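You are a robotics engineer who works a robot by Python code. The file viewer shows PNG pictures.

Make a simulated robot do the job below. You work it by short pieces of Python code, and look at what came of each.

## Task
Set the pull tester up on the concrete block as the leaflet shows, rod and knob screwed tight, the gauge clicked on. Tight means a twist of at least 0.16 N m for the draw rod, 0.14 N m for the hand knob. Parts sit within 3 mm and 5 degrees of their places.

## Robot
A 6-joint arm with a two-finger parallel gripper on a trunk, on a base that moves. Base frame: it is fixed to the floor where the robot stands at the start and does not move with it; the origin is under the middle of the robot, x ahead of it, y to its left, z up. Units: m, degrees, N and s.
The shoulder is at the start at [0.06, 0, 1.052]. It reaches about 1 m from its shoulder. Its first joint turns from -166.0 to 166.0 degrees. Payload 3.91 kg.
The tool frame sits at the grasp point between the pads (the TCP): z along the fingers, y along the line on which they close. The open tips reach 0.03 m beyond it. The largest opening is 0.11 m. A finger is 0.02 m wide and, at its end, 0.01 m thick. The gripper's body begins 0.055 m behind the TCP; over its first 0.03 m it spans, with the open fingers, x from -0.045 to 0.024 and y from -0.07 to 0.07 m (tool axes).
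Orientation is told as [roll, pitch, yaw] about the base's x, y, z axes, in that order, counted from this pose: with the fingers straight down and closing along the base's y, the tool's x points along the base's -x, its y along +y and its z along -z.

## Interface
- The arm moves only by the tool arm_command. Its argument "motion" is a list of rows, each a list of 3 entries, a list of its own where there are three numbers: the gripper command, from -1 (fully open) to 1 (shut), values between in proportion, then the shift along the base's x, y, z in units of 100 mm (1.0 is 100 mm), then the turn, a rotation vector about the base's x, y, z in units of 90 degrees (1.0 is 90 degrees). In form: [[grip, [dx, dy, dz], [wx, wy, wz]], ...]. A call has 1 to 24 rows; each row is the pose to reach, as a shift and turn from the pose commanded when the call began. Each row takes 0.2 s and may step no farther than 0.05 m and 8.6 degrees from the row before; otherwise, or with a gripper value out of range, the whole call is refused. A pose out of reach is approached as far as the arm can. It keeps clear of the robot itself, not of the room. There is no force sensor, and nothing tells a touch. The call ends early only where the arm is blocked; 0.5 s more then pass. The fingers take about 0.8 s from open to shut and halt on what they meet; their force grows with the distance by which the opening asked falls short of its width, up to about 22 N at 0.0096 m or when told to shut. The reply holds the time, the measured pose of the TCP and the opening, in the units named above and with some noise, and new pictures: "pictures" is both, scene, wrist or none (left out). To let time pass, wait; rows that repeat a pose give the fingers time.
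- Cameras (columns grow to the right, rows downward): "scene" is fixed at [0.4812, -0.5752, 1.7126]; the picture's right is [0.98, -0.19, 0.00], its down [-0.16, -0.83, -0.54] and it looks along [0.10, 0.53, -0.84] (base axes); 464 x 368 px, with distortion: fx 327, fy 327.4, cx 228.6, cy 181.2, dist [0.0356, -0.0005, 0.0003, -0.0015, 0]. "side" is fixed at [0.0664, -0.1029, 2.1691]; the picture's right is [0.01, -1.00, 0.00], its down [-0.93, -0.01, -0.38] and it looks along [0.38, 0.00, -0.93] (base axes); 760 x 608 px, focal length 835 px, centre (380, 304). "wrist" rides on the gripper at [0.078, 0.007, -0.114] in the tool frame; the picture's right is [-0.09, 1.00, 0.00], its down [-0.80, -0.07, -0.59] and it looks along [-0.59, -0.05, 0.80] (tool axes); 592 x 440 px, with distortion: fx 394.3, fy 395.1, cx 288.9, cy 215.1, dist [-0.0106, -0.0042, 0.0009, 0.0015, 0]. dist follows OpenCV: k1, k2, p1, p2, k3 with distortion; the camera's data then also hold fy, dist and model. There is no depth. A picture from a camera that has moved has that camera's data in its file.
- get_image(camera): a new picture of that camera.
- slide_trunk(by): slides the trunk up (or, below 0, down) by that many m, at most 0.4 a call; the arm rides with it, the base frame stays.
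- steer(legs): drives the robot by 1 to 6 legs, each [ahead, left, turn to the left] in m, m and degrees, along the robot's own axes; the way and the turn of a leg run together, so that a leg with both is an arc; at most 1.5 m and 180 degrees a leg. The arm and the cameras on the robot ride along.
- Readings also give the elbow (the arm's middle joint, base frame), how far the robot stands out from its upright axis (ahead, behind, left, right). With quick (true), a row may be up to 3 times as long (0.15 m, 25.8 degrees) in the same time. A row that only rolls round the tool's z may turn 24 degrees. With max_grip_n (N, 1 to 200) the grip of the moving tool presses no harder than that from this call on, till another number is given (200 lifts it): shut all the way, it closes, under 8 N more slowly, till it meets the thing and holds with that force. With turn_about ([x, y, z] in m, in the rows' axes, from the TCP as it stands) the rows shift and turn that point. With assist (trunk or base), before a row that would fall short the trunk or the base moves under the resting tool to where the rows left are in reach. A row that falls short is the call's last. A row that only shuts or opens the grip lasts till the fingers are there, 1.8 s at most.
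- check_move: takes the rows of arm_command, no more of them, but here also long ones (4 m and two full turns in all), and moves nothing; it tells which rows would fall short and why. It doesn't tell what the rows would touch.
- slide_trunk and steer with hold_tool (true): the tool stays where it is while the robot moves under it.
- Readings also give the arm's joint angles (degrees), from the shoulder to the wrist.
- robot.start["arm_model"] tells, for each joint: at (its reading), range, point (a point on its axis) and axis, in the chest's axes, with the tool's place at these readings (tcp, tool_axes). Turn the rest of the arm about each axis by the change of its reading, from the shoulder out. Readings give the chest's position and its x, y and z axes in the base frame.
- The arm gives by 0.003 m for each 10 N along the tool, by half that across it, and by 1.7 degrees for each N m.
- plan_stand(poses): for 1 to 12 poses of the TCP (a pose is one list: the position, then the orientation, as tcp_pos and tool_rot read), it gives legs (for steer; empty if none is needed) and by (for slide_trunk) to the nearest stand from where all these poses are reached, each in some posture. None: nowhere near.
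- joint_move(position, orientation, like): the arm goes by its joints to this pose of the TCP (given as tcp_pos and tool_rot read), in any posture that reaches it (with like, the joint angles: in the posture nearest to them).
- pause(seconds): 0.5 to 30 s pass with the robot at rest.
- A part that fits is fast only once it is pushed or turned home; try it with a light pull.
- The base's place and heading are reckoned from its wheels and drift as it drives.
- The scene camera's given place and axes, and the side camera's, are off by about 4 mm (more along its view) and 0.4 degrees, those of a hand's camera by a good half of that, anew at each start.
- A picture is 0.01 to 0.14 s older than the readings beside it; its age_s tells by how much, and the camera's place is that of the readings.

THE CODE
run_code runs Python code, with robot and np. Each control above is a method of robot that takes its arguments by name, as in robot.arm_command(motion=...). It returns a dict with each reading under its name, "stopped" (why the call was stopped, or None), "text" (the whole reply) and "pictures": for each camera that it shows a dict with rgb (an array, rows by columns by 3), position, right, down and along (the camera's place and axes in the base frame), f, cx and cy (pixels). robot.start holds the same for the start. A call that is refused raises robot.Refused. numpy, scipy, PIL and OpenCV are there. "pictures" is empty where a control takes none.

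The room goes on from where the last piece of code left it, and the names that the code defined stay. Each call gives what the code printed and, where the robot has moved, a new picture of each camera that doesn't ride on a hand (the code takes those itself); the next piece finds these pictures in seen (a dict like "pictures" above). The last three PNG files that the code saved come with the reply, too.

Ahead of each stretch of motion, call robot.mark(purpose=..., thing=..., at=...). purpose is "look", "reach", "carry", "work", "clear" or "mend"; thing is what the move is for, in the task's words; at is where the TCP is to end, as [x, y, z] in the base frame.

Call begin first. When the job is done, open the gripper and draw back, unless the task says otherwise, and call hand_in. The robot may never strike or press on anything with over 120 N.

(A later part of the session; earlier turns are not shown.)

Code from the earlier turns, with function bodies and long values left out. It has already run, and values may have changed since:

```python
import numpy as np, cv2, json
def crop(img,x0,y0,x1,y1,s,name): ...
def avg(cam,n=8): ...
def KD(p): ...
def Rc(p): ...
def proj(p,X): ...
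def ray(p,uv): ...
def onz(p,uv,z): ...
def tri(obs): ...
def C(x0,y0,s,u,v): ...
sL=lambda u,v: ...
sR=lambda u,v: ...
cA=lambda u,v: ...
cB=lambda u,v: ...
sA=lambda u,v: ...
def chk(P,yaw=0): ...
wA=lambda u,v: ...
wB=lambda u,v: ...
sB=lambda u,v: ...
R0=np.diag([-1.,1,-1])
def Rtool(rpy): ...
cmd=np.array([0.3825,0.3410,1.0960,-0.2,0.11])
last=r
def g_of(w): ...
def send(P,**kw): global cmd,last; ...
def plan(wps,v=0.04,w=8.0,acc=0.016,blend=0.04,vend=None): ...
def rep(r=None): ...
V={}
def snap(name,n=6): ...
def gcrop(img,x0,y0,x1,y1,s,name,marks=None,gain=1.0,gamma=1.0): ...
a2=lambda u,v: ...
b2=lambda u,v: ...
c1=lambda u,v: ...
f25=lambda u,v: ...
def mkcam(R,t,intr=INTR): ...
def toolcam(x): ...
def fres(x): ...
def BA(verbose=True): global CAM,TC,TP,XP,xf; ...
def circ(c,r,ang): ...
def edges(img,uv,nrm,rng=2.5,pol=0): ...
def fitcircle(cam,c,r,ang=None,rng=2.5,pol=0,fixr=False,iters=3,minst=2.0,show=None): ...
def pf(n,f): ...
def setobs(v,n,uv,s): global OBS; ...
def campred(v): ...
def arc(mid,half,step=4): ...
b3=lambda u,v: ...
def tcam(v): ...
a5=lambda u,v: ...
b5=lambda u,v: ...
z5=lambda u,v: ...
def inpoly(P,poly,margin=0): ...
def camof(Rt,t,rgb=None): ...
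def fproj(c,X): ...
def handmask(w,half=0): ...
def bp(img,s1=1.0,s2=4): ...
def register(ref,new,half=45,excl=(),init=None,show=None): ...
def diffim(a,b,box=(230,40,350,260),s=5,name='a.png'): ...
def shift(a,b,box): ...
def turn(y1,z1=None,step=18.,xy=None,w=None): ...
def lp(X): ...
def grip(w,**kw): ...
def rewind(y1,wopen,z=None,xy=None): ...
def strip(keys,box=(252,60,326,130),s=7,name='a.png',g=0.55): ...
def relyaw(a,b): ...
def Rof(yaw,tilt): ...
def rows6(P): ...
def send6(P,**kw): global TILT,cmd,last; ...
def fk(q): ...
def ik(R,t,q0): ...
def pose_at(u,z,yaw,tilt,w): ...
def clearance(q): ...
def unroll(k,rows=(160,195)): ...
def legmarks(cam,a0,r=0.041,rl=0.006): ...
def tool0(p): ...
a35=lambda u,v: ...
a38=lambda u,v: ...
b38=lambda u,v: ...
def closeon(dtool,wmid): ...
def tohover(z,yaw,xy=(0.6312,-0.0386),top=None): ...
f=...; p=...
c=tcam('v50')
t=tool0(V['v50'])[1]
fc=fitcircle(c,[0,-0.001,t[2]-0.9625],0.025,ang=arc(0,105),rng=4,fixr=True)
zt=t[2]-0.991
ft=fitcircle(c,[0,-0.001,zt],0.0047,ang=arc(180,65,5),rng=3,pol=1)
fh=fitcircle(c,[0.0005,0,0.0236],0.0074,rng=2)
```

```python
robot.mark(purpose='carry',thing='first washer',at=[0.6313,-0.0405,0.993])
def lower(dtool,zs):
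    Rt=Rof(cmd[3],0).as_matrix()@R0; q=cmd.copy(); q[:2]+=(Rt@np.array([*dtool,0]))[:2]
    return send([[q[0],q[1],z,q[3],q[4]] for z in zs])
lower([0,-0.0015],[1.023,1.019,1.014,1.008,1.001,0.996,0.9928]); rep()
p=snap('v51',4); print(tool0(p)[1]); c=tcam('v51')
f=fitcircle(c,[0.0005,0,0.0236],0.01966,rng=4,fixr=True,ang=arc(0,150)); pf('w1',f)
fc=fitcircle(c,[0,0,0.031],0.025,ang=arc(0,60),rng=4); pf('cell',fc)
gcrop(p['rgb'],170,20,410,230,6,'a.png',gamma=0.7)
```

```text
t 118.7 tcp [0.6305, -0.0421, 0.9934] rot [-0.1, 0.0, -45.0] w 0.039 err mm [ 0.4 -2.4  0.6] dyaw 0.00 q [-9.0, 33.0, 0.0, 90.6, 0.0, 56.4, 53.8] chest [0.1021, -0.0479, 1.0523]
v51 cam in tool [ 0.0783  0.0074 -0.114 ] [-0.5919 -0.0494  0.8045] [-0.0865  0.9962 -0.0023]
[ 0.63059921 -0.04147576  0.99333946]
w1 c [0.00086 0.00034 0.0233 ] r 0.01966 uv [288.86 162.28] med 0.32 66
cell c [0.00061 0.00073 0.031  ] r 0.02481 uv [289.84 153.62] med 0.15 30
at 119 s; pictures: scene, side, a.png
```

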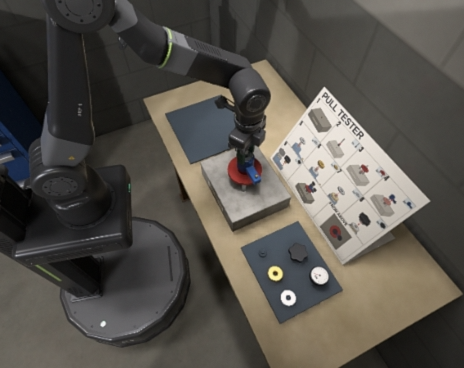

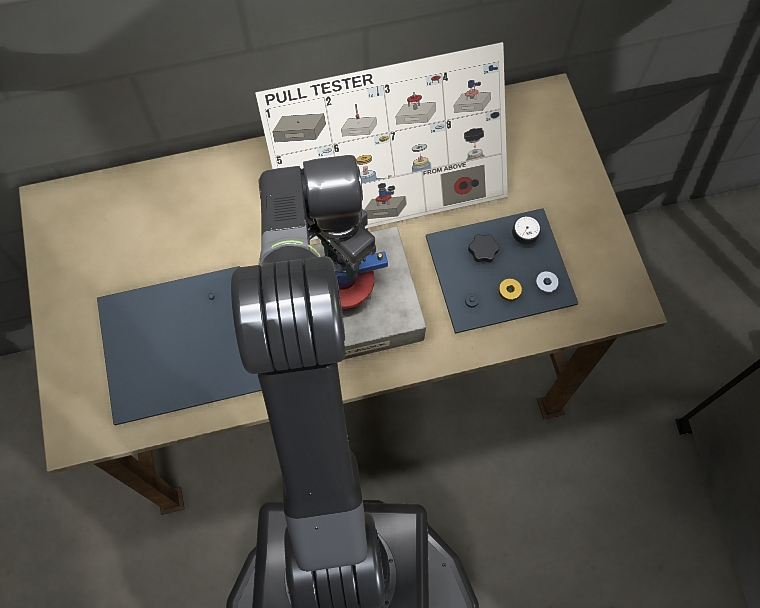

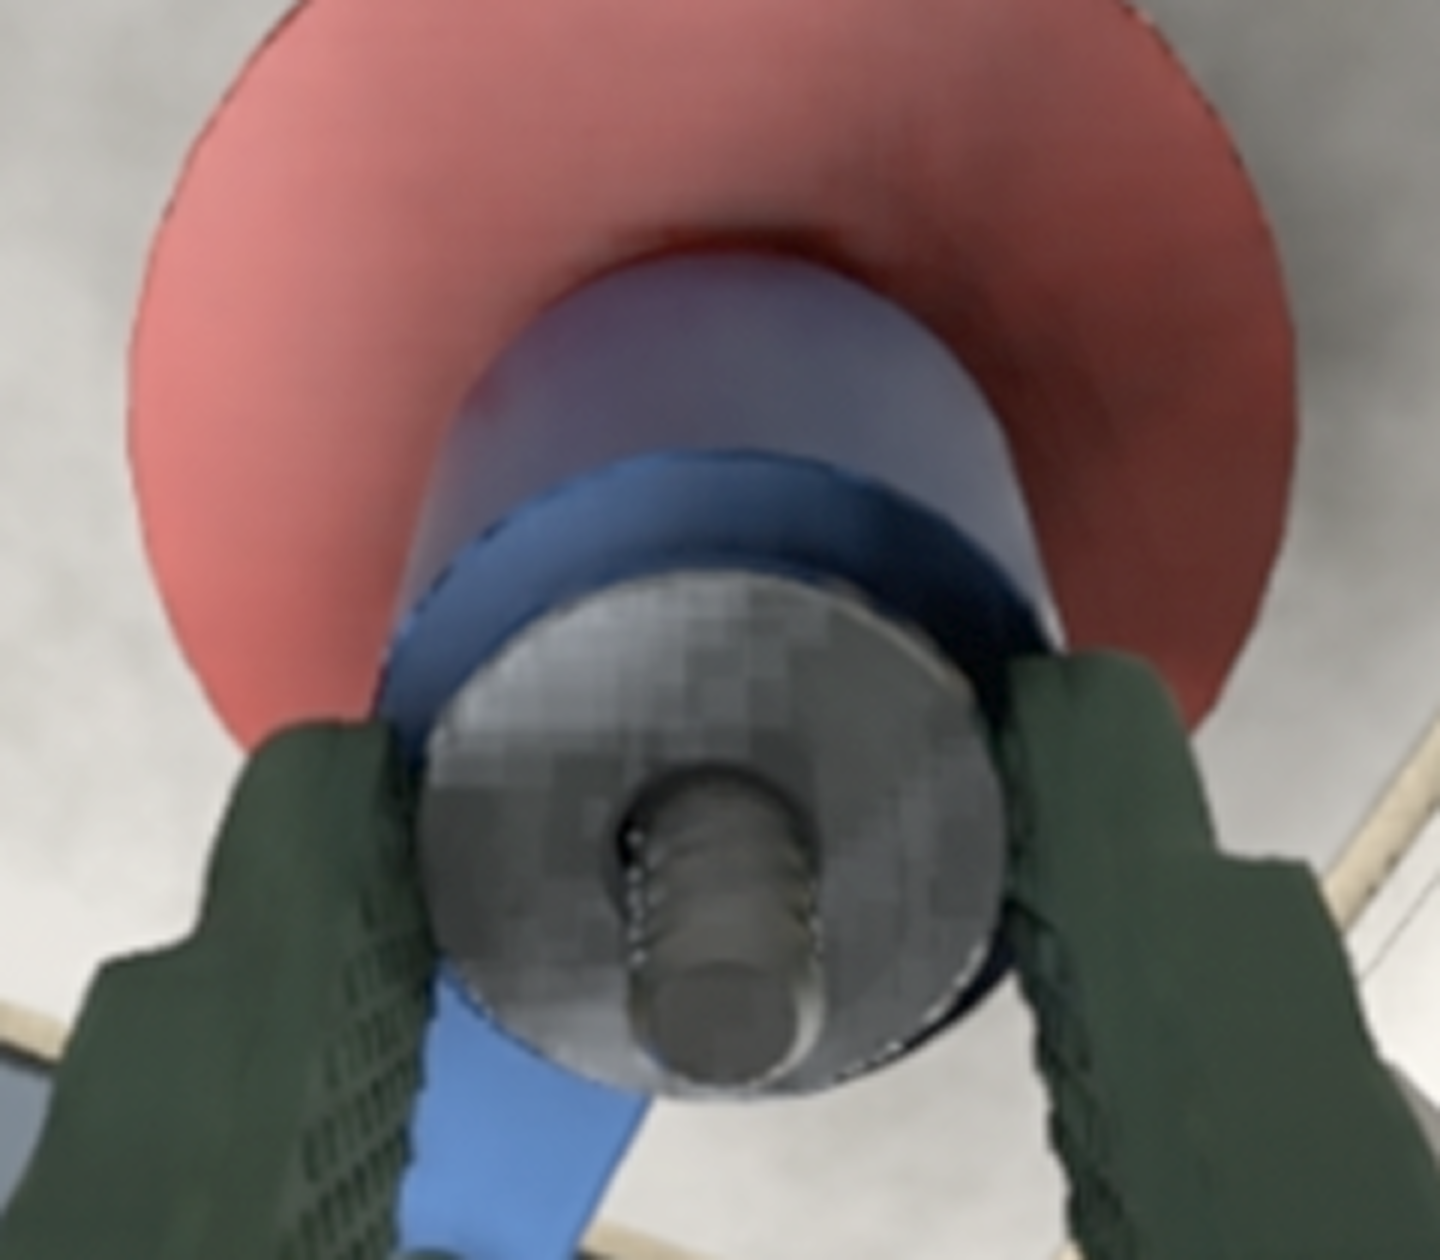

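```python
robot.mark(purpose='clear',thing='first washer',at=[0.631,-0.041,0.993])
grip(0.056); rep(); p=snap('v52',3); 
f=fitcircle(tcam('v52'),[0.0005,0,0.027],0.01966,rng=4,fixr=True,ang=arc(0,150)); pf('w1 released',f)
gcrop(p['rgb'],170,20,410,230,4,'b.png',gamma=0.7)
def fetch(xy,z,yaw,w,top=1.05):
    return plan([[cmd[0],cmd[1],top,cmd[3]*0.9+0.1*yaw,max(w,cmd[4])],[xy[0],xy[1],top-0.06,cmd[3]*0.15+0.85*yaw,w],[xy[0],xy[1],z,yaw,w]],v=0.04,w=8.3,acc=0.016,blend=[0.025,0.10],vend=0.006)
robot.mark(purpose='reach',thing='thrust bearing (brass)',at=[0.6564,-0.3334,0.8267])
P=fetch((0.6557,-0.3310),0.8262,-45,0.056); print(np.round(P,3)); send(P); rep()
p=snap('v53',4); c=tcam('v53'); print(tool0(p)[1])
f=fitcircle(c,[0,0,0.022],0.01966,rng=8,fixr=True,ang=np.arange(50,310,4)); pf('brass',f); fh=fitcircle(c,f['c'],0.0074,rng=2); pf('hole',fh)
gcrop(p['rgb'],150,60,430,270,5,'a.png',[f['e']],gamma=0.8)
```

```text
t 119.4 tcp [0.6299, -0.0413, 0.9916] rot [-0.2, 0.1, -45.0] w 0.0558 err mm [-0.2 -1.6 -1.2] dyaw 0.00 q [-9.0, 33.0, 0.0, 90.7, 0.0, 56.3, 53.8] chest [0.1019, -0.048, 1.0522]
v52 cam in tool [ 0.077   0.006  -0.1142] [-0.5914 -0.0487  0.8049] [-0.0857  0.9963 -0.0028]
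w1 released c [0.00116 0.00233 0.02305] r 0.01966 uv [293.8  161.52] med 0.19 74
[[  0.63   -0.04    1.008 -45.      0.056]
 [  0.63   -0.042   1.038 -45.      0.056]
 [  0.634  -0.078   1.042 -45.      0.056]
 [  0.637  -0.116   1.034 -45.      0.056]
 [  0.64   -0.155   1.026 -45.      0.056]
 [  0.644  -0.193   1.018 -45.      0.056]
 [  0.647  -0.231   1.011 -45.      0.056]
 [  0.65   -0.268   0.999 -45.      0.056]
 [  0.653  -0.3     0.977 -45.      0.056]
 [  0.655  -0.321   0.945 -45.      0.056]
 [  0.656  -0.33    0.912 -45.      0.056]
 [  0.656  -0.331   0.884 -45.      0.056]
 [  0.656  -0.331   0.861 -45.      0.056]
 [  0.656  -0.331   0.843 -45.      0.056]
 [  0.656  -0.331   0.832 -45.      0.056]
 [  0.656  -0.331   0.826 -45.      0.056]]
t 123.0 tcp [0.6542, -0.3346, 0.8278] rot [-0.1, 0.1, -45.0] w 0.0558 err mm [-1.5 -3.6  1.6] dyaw 0.00 q [23.2, 58.4, 0.0, 75.4, 0.0, 46.1, 21.6] chest [0.102, -0.0503, 1.0519]
v53 cam in tool [ 0.0777  0.0062 -0.1141] [-0.5935 -0.0499  0.8033] [-0.087   0.9962 -0.0024]
[ 0.65485621 -0.33375914  0.82815828]
brass c [-0.00126  0.00084  0.02247] r 0.01966 uv [290.6  167.91] med 0.20 65
hole c [-0.00139  0.00091  0.02247] r 0.00739 uv [290.81 168.16] med 0.20 67
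at 123 s; pictures: scene, side, b.png, a.png
```

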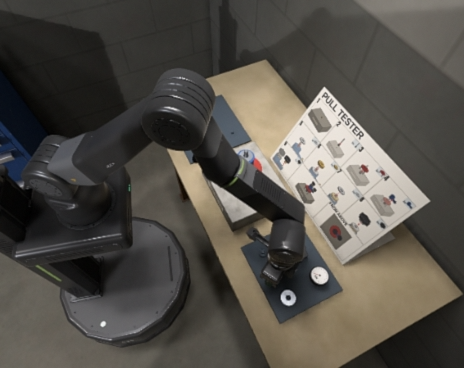

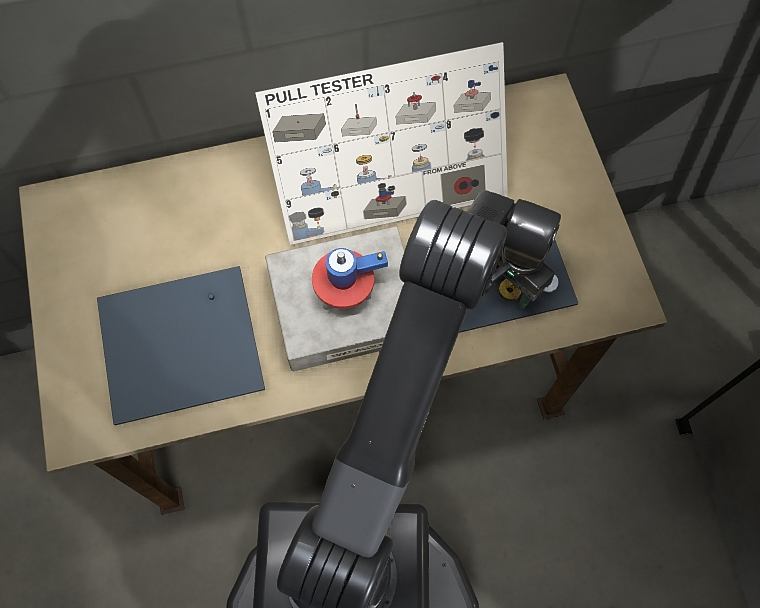

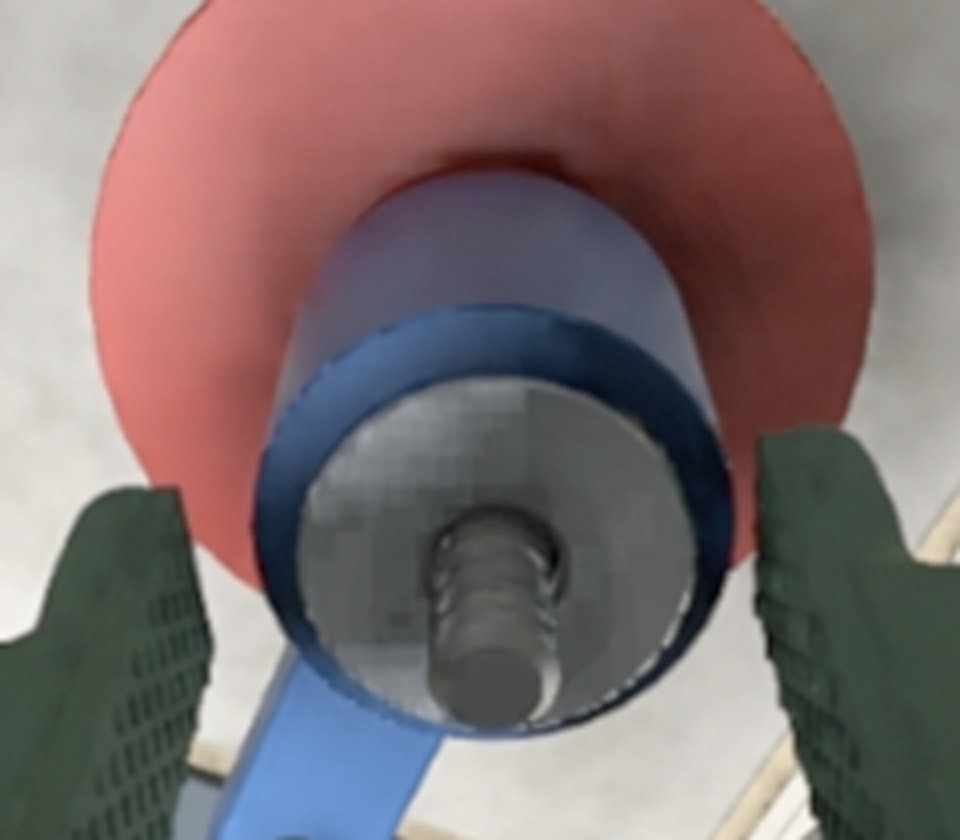

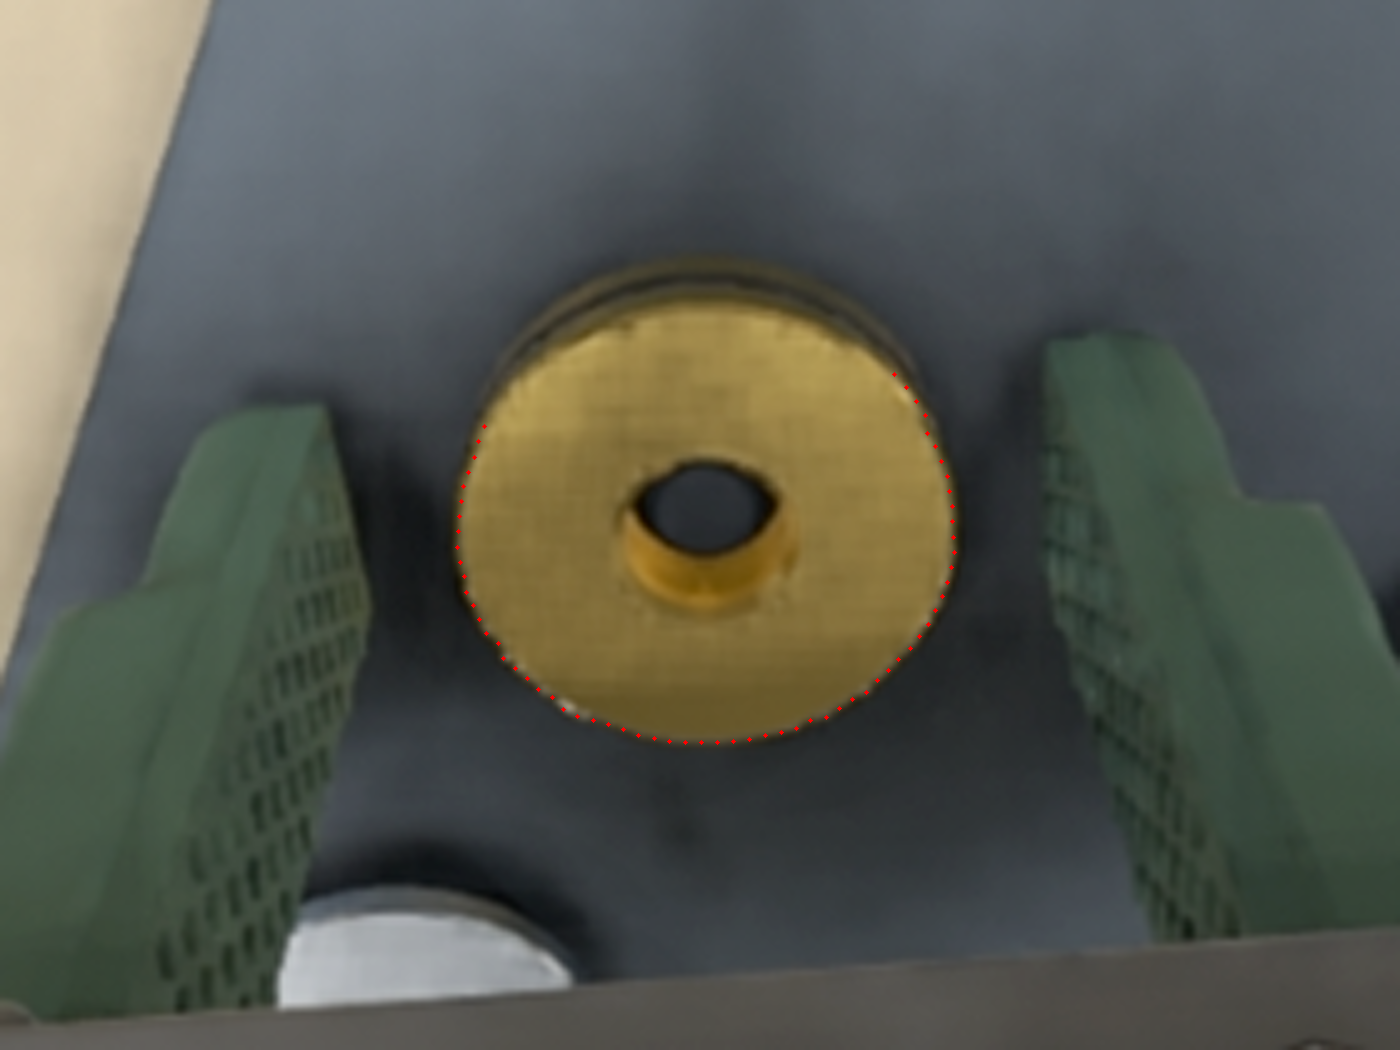

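```python
s53=avg('side'); gcrop(s53['rgb'],315,238,395,298,14,'b.png',gamma=0.9)
robot.mark(purpose='carry',thing='thrust bearing (brass)',at=[0.6315,-0.0405,1.030])
closeon([-0.0014,0.0008,0.0004],0.046); rep()
if abs(last['grip_width']-0.04)<0.004:
    P=tohover(1.0295,-45,xy=(0.6308,-0.0389)); send(P); rep()
    p=snap('v54'); t=tool0(p)[1]; print(t); c=tcam('v54')
    f=fitcircle(c,[0,0,0.022],0.01966,rng=5,fixr=True,ang=np.arange(50,310,4)); pf('brass',f)
    fc=fitcircle(c,[0,0,t[2]-0.9622],0.025,ang=arc(0,105),rng=6); pf('cell',fc)
    fw=fitcircle(c,[*fc['c'][:2],t[2]-0.9662],0.01966,ang=arc(0,70),rng=4); pf('w1',fw)
    gcrop(p['rgb'],170,20,410,230,6,'a.png',[fw['e']],gamma=0.7)
```

```text
t 124.3 tcp [0.6563, -0.3341, 0.8262] rot [0.0, 0.4, -44.9] w 0.0392 err mm [-1.  -2.7  0.4] dyaw 0.10 q [23.3, 58.7, 0.0, 75.0, 0.1, 46.4, 21.4] chest [0.102, -0.0504, 1.0519]
t 128.0 tcp [0.6309, -0.0384, 1.0316] rot [0.0, 0.4, -44.9] w 0.0392 err mm [0.1 0.5 2.1] dyaw 0.10 q [-9.2, 30.0, 0.0, 87.9, 0.2, 62.3, 53.9] chest [0.101, -0.0485, 1.0526]
v54 cam in tool [ 0.0769  0.0074 -0.1134] [-0.5943 -0.053   0.8025] [-0.0867  0.9962  0.0016]
[ 0.63151488 -0.03874462  1.0311678 ]
brass c [-0.00049 -0.00013  0.02225] r 0.01966 uv [287.99 166.67] med 0.20 62
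cell c [-0.00087 -0.00136  0.06897] r 0.02481 uv [285.6  120.31] med 0.20 53
w1 c [-0.00204 -0.00072  0.06497] r 0.02008 uv [287.11 125.79] med 0.11 36
at 128 s; pictures: scene, side, b.png, a.png
```

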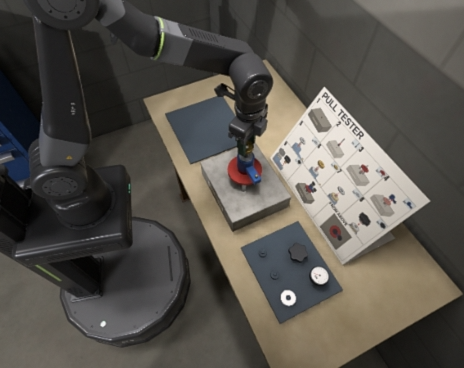

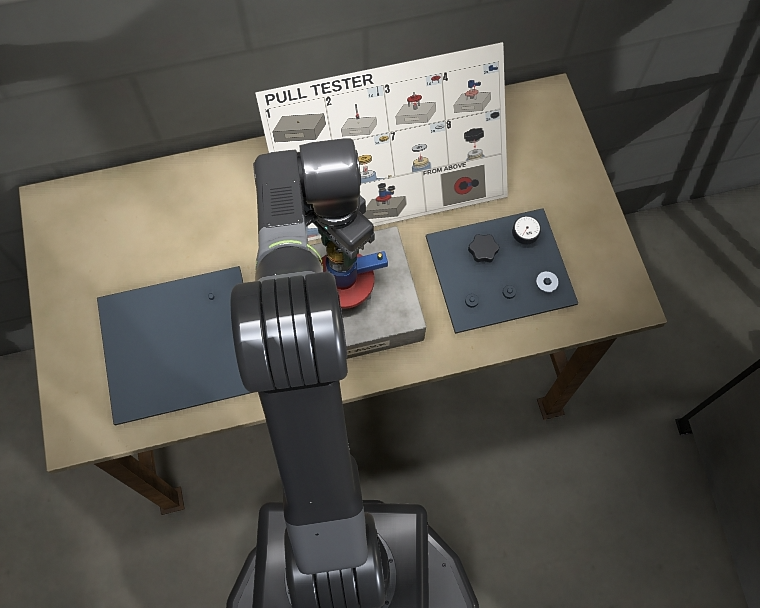

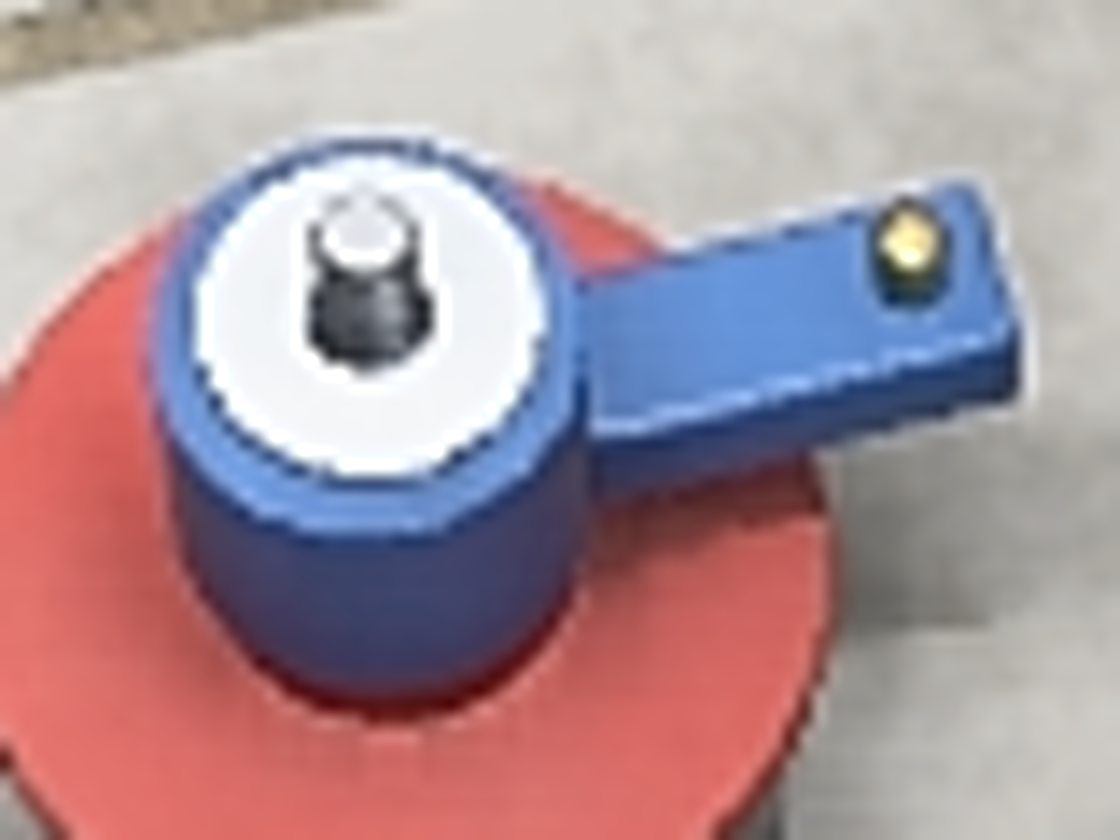

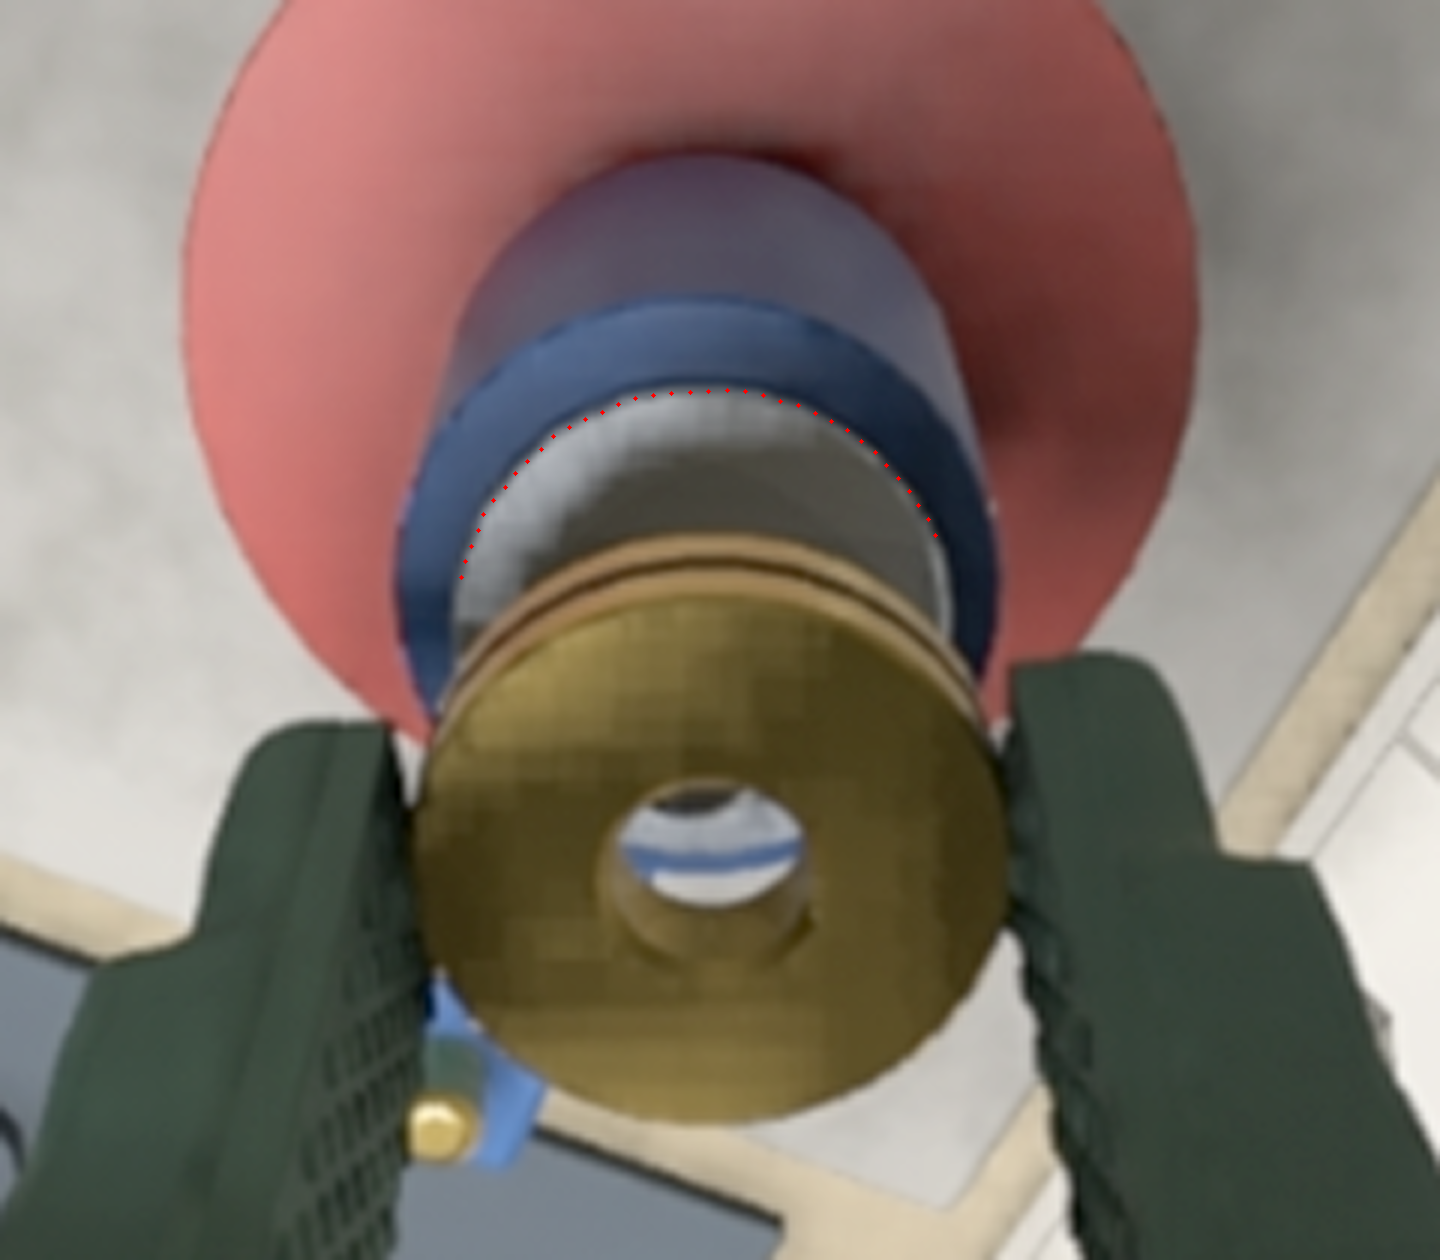

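```python
robot.mark(purpose='carry',thing='thrust bearing (brass)',at=[0.6313,-0.0405,0.9975])
lower([0.0001,-0.0009],[1.026,1.022,1.017,1.011,1.004,0.9995,0.9968]); rep()
p=snap('v55',4); print(tool0(p)[1]); c=tcam('v55')
f=fitcircle(c,[0,0,0.022],0.01966,rng=5,fixr=True,ang=np.arange(50,310,4)); pf('brass',f)
gcrop(p['rgb'],170,20,410,230,6,'a.png',gamma=0.7)
```

```text
t 129.7 tcp [0.6309, -0.0403, 0.9985] rot [0.1, 0.0, -44.9] w 0.0392 err mm [ 0.8 -0.8  1.7] dyaw 0.10 q [-9.2, 32.6, 0.0, 90.2, 0.0, 57.2, 54.0] chest [0.1009, -0.0486, 1.0527]
v55 cam in tool [ 0.0793  0.0079 -0.1149] [-0.5906 -0.0527  0.8052] [-0.0871  0.9962  0.0013]
[ 0.63084105 -0.03943933  0.99869544]
brass c [-0.00049 -0.00016  0.02226] r 0.01966 uv [287.93 166.67] med 0.18 62
at 130 s; pictures: scene, side, a.png
```

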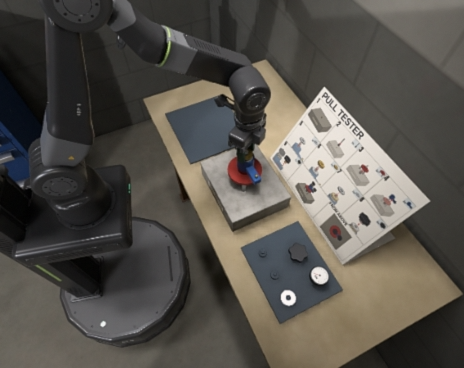

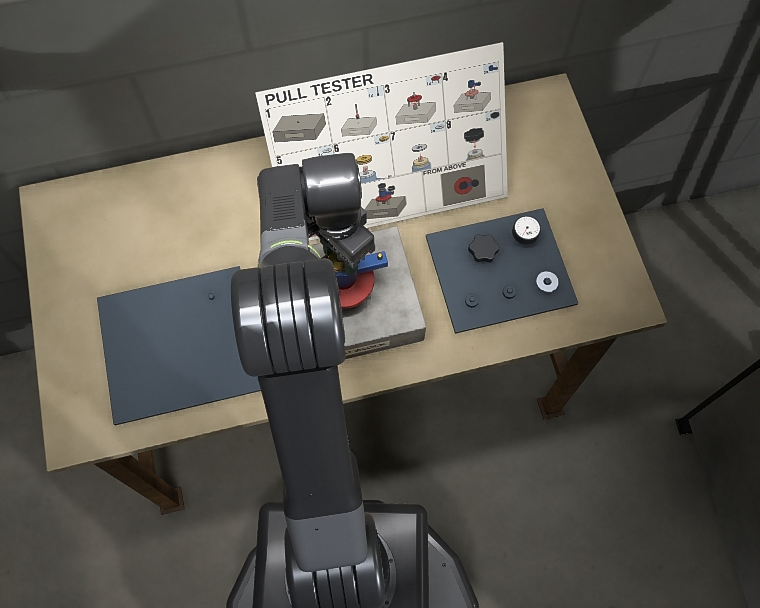

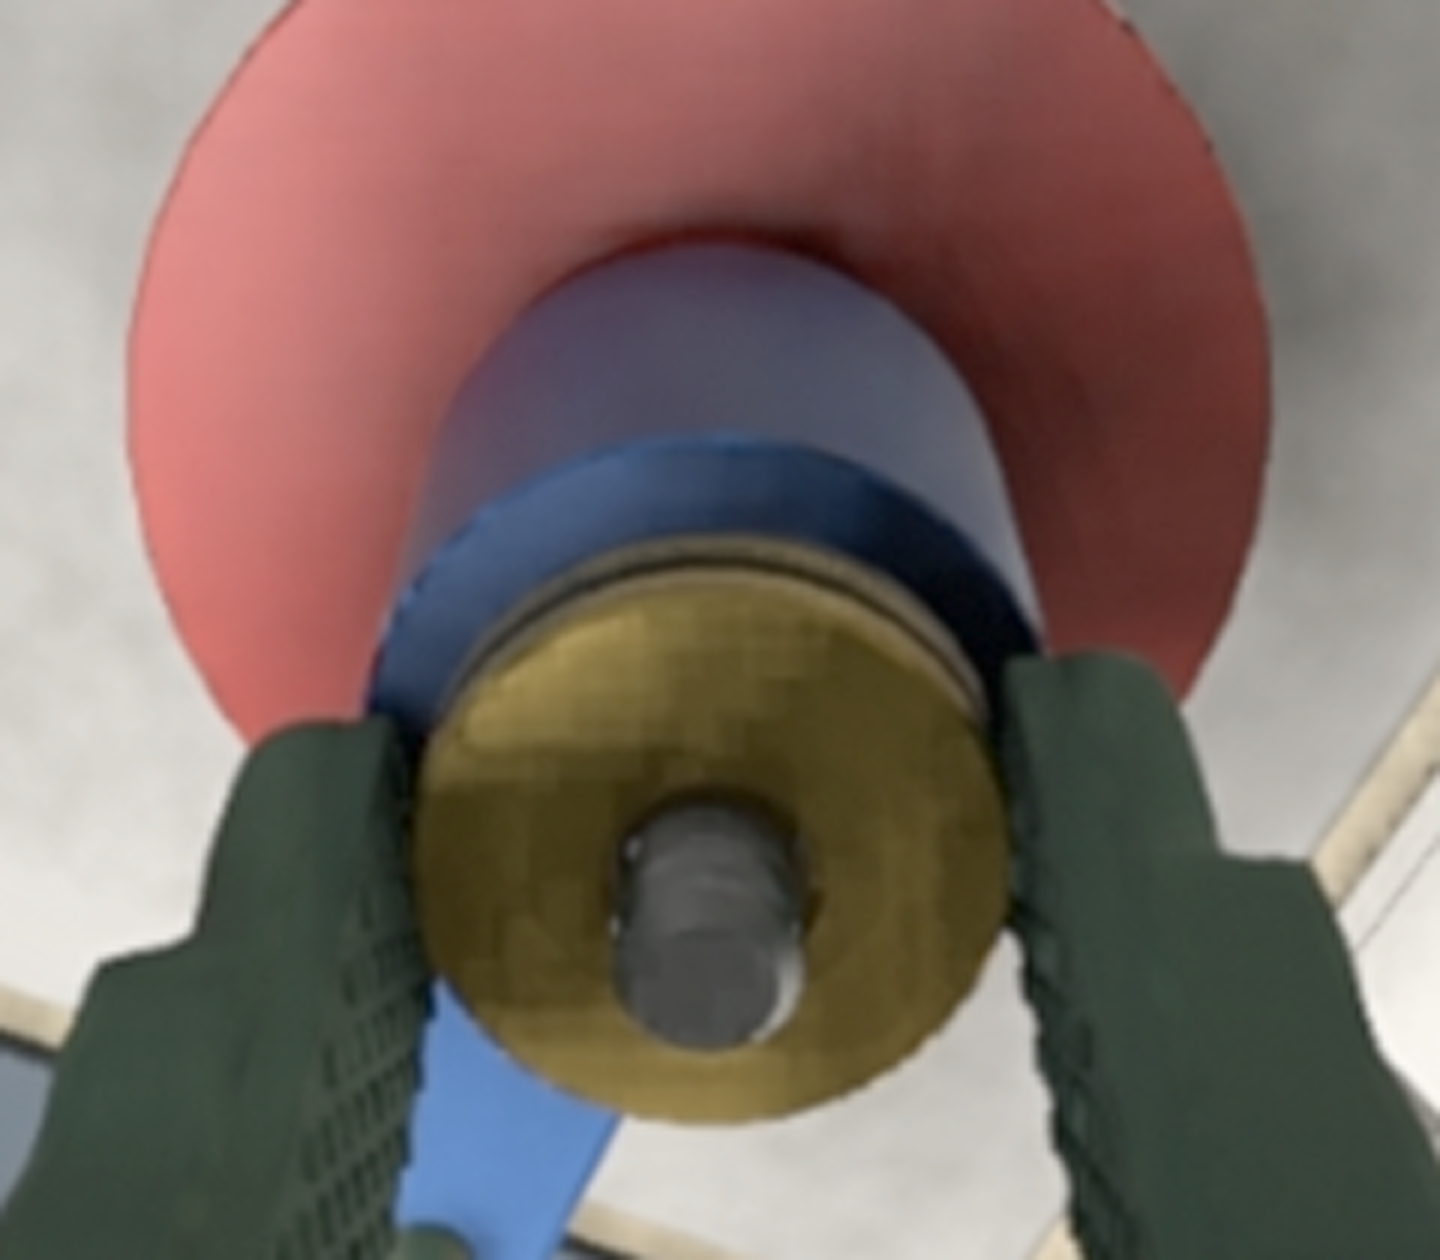

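```python
robot.mark(purpose='clear',thing='thrust bearing (brass)',at=[0.631,-0.040,0.998])
grip(0.056); rep()
robot.mark(purpose='reach',thing='second washer',at=[0.6741,-0.4013,0.8245])
P=fetch((0.6742,-0.3988),0.8238,-25,0.056); send(P); rep()
p=snap('v56',4); c=tcam('v56'); print(tool0(p)[1])
f=fitcircle(c,[0,0,0.0245],0.01966,rng=9,fixr=True); pf('w2',f); fh=fitcircle(c,f['c'],0.0074,rng=2); pf('hole',fh)
gcrop(p['rgb'],0,0,592,300,2.5,'a.png',[f['e']],gamma=0.8)
s56=avg('side'); gcrop(s56['rgb'],315,238,395,298,14,'b.png',gamma=0.9)
```

```text
t 131.1 tcp [0.6299, -0.04, 0.9971] rot [0.1, 0.0, -44.9] w 0.0564 err mm [-0.2 -0.5  0.3] dyaw 0.10 q [-9.2, 32.7, 0.0, 90.3, 0.0, 57.0, 53.9] chest [0.101, -0.0485, 1.0526]
t 135.6 tcp [0.6753, -0.4027, 0.8237] rot [0.0, 0.0, -24.8] w 0.0564 err mm [ 1.1 -3.9 -0.1] dyaw 0.20 q [28.3, 63.4, 0.0, 64.2, 0.0, 52.3, -3.5] chest [0.1014, -0.0512, 1.0522]
v56 cam in tool [ 0.0793  0.0079 -0.1144] [-0.5928 -0.053   0.8036] [-0.0894  0.9959 -0.0003]
[ 0.67458216 -0.40095793  0.82388498]
w2 c [-0.00069  0.00009  0.02416] r 0.01966 uv [288.57 164.7 ] med 0.19 90
hole c [-0.00078  0.00007  0.02416] r 0.00748 uv [288.56 164.9 ] med 0.10 78
at 136 s; pictures: scene, side, a.png, b.png
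```

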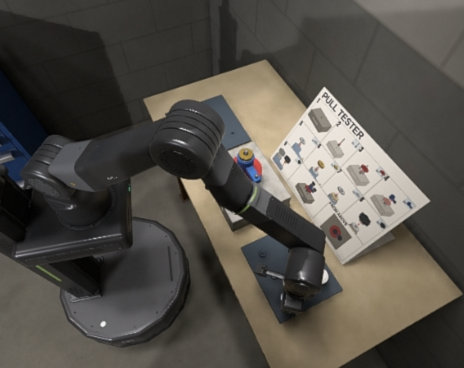

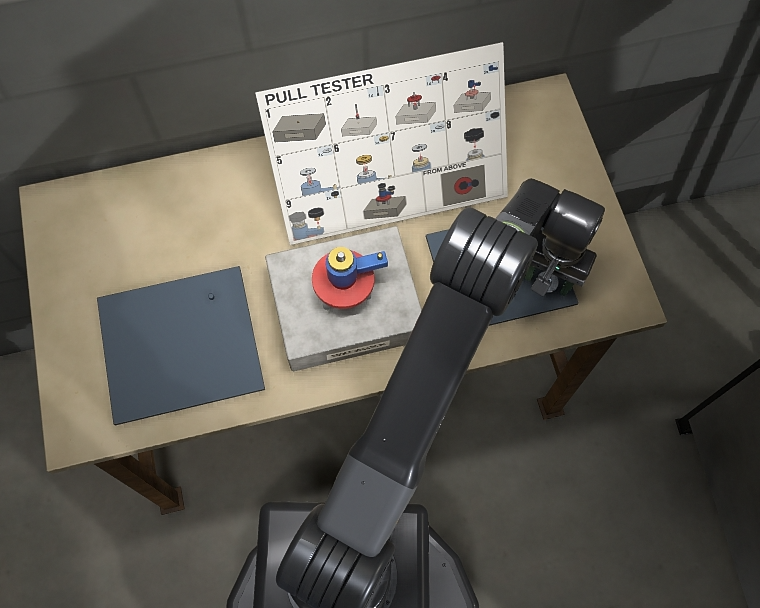

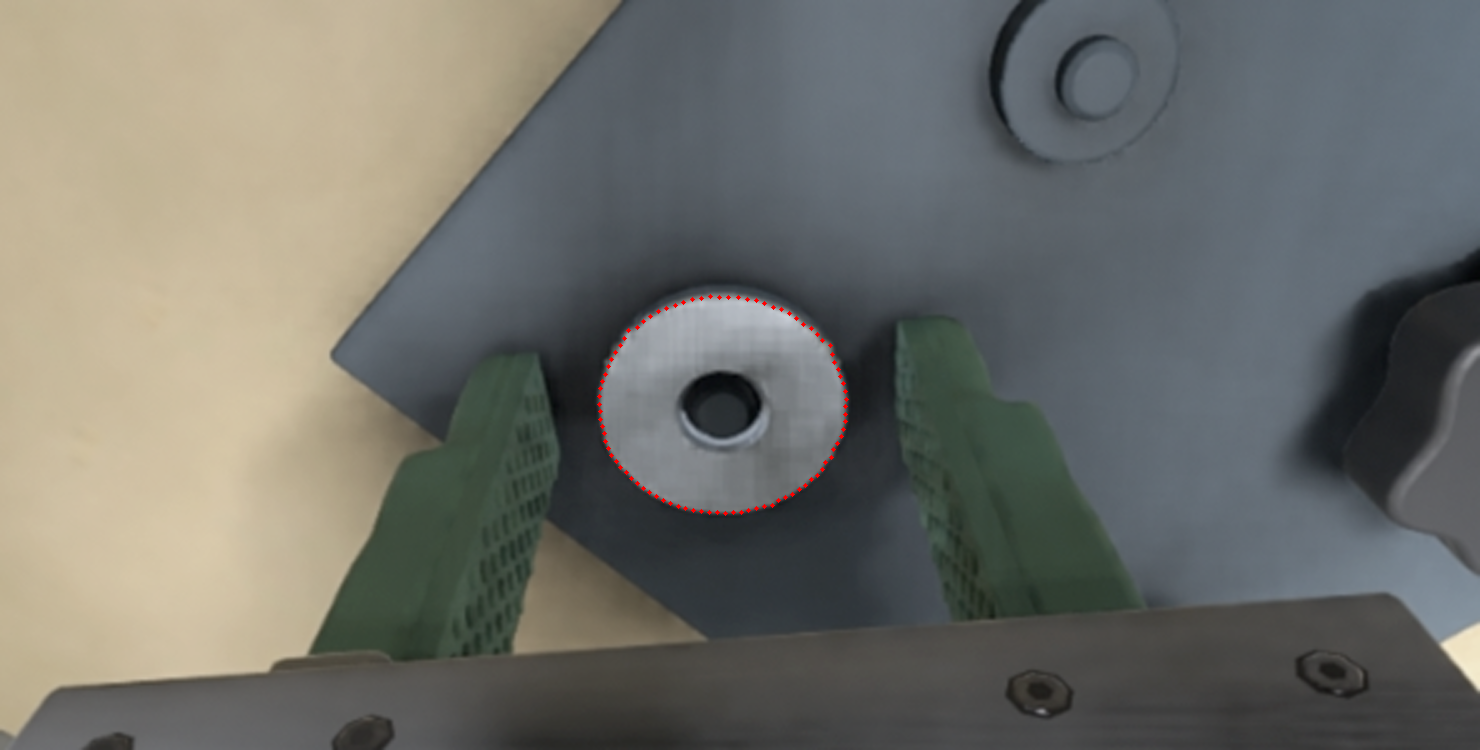

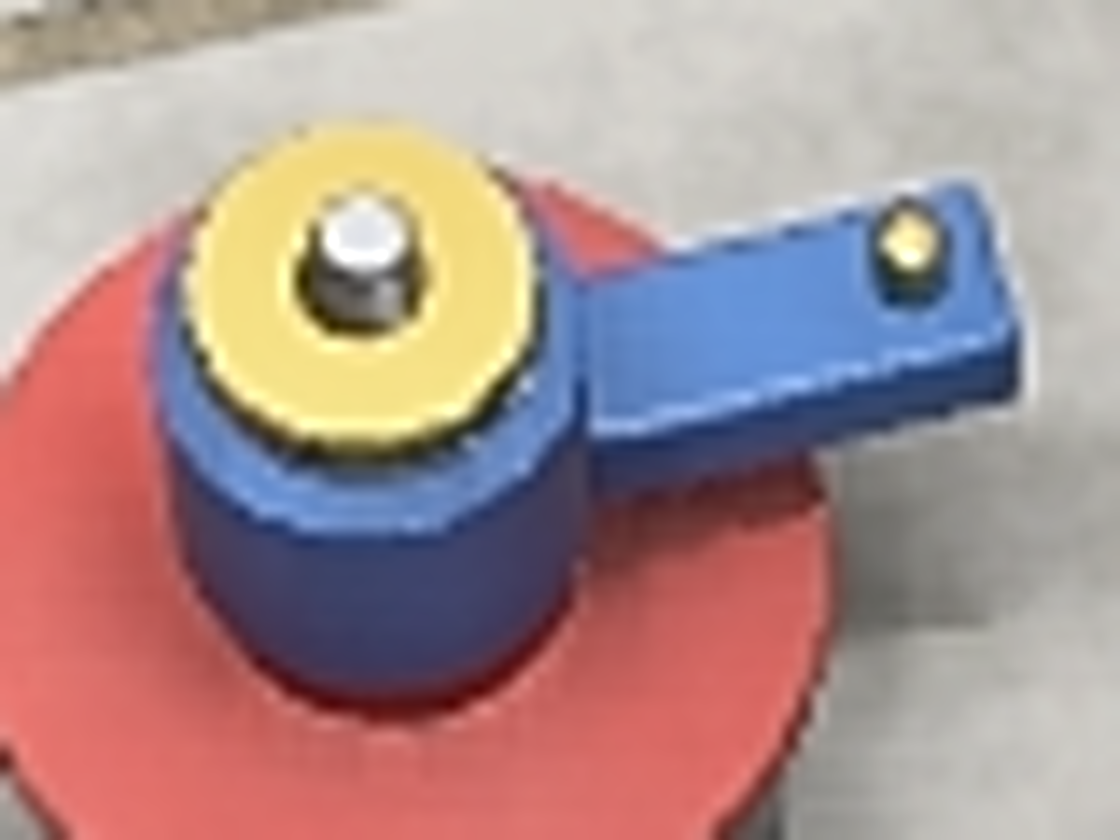

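```python
robot.mark(purpose='carry',thing='second washer',at=[0.6315,-0.0405,1.027])
closeon([-0.0006,0,-0.0005],0.046); rep()
if abs(last['grip_width']-0.04)<0.004:
    P=tohover(1.026,-3,xy=(0.6306,-0.0393)); print(len(P)); send(P); rep()
    p=snap('v57'); t=tool0(p)[1]; print(t); c=tcam('v57')
    f=fitcircle(c,[0,0,0.0245],0.01966,rng=5,fixr=True,ang=np.arange(50,310,4)); pf('w2',f)
    fc=fitcircle(c,[0,0,t[2]-0.9622],0.025,ang=arc(0,100),rng=6); pf('cell',fc)
    ft=fitcircle(c,[*fc['c'][:2],t[2]-0.991],0.005,ang=arc(180,65,5),rng=3,pol=1); pf('tip',ft)
    gcrop(p['rgb'],170,20,410,230,6,'a.png',[ft['e'],fc['e']],gamma=0.7)
```

```text
t 136.9 tcp [0.6749, -0.4017, 0.8239] rot [0.1, 0.3, -24.9] w 0.0384 err mm [ 0.2 -2.6 -0.4] dyaw 0.10 q [28.3, 63.5, 0.0, 63.8, 0.1, 52.8, -3.5] chest [0.1014, -0.0512, 1.0522]
18
t 141.6 tcp [0.6299, -0.0416, 1.027] rot [0.1, 0.1, -3.0] w 0.0384 err mm [-0.7 -2.3  1. ] dyaw 0.00 q [-8.9, 30.2, 0.0, 88.6, 0.2, 61.2, 11.7] chest [0.1008, -0.0487, 1.0525]
v57 cam in tool [ 0.0768  0.0067 -0.1133] [-0.5928 -0.0518  0.8037] [-0.0869  0.9962  0.0002]
[ 0.63041287 -0.0416295   1.0262424 ]
w2 c [-0.00079 -0.00006  0.02581] r 0.01966 uv [288.24 162.93] med 0.21 63
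cell c [-0.0017   0.00175  0.06404] r 0.02495 uv [292.12 125.48] med 0.35 50
tip c [-0.00028  0.00131  0.03524] r 0.00454 uv [291.36 150.65] med 0.02 27
at 142 s; pictures: scene, side, a.png
```

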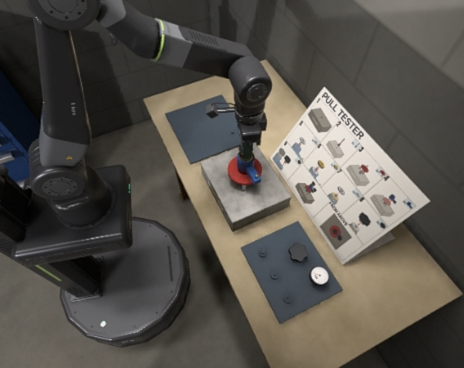

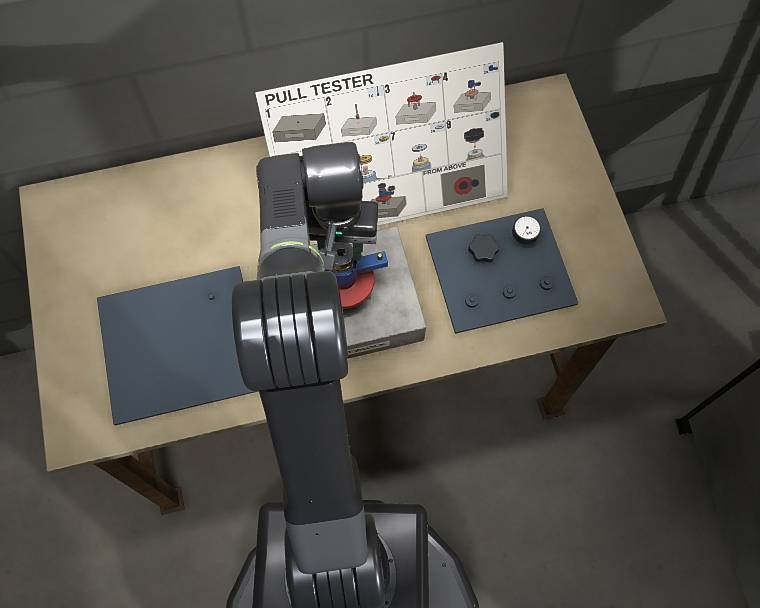

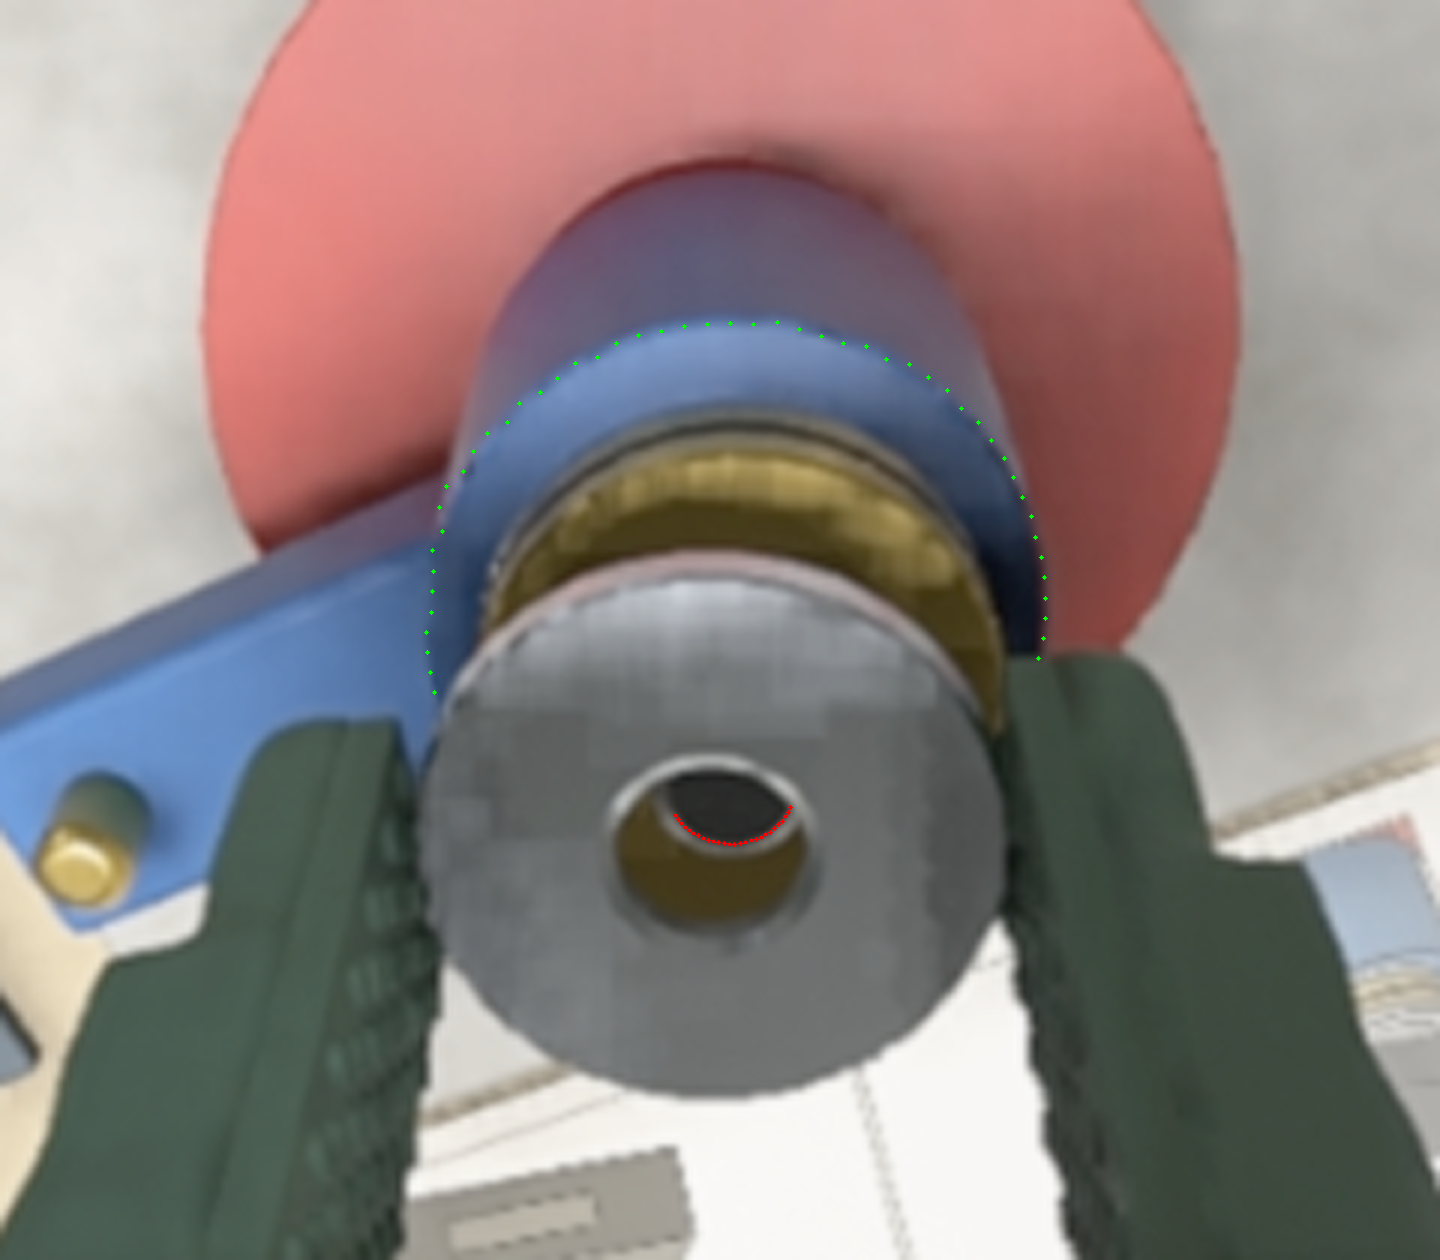

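```python
robot.mark(purpose='carry',thing='second washer',at=[0.6313,-0.0405,1.007])
lower([-0.0006,0.0011],[1.023,1.019,1.014,1.009,1.0064]); rep()
p=snap('v58',4); print(tool0(p)[1]); c=tcam('v58')
f=fitcircle(c,[0,0,0.0245],0.01966,rng=5,fixr=True,ang=np.arange(50,310,4)); pf('w2',f)
gcrop(p['rgb'],170,20,410,230,6,'a.png',gamma=0.7)
# the knob's lobes, from the earlier wrist view
c=CAM['v38']; kc=XP['knob']
for u in [(411,965),(522,922),(641,984),(645,1085),(549,1119),(434,1066)]:
    X=onz(c,a38(*u),kc[2]); d=X-kc; print(round(np.degrees(np.arctan2(d[1],d[0]))%60,1),round(np.hypot(*d[:2]),4))
print(kc)
```

```text
t 142.8 tcp [0.6308, -0.0403, 1.0077] rot [0.0, 0.1, -3.0] w 0.0384 err mm [-0.5 -2.1  1.3] dyaw 0.00 q [-9.2, 31.8, 0.0, 89.6, 0.1, 58.6, 12.1] chest [0.1008, -0.0489, 1.0526]
v58 cam in tool [ 0.0772  0.0071 -0.1143] [-0.5926 -0.0506  0.804 ] [-0.0875  0.9961 -0.0018]
[ 0.63121821 -0.0397551   1.00780781]
w2 c [-0.00095 -0.00009  0.02561] r 0.01966 uv [288.21 163.52] med 0.15 64
38.1 0.0264
30.3 0.026
31.0 0.0281
30.0 0.0275
33.9 0.0282
38.0 0.0284
[ 0.73561688 -0.28882823  0.81179179]
at 143 s; pictures: scene, side, a.png
```

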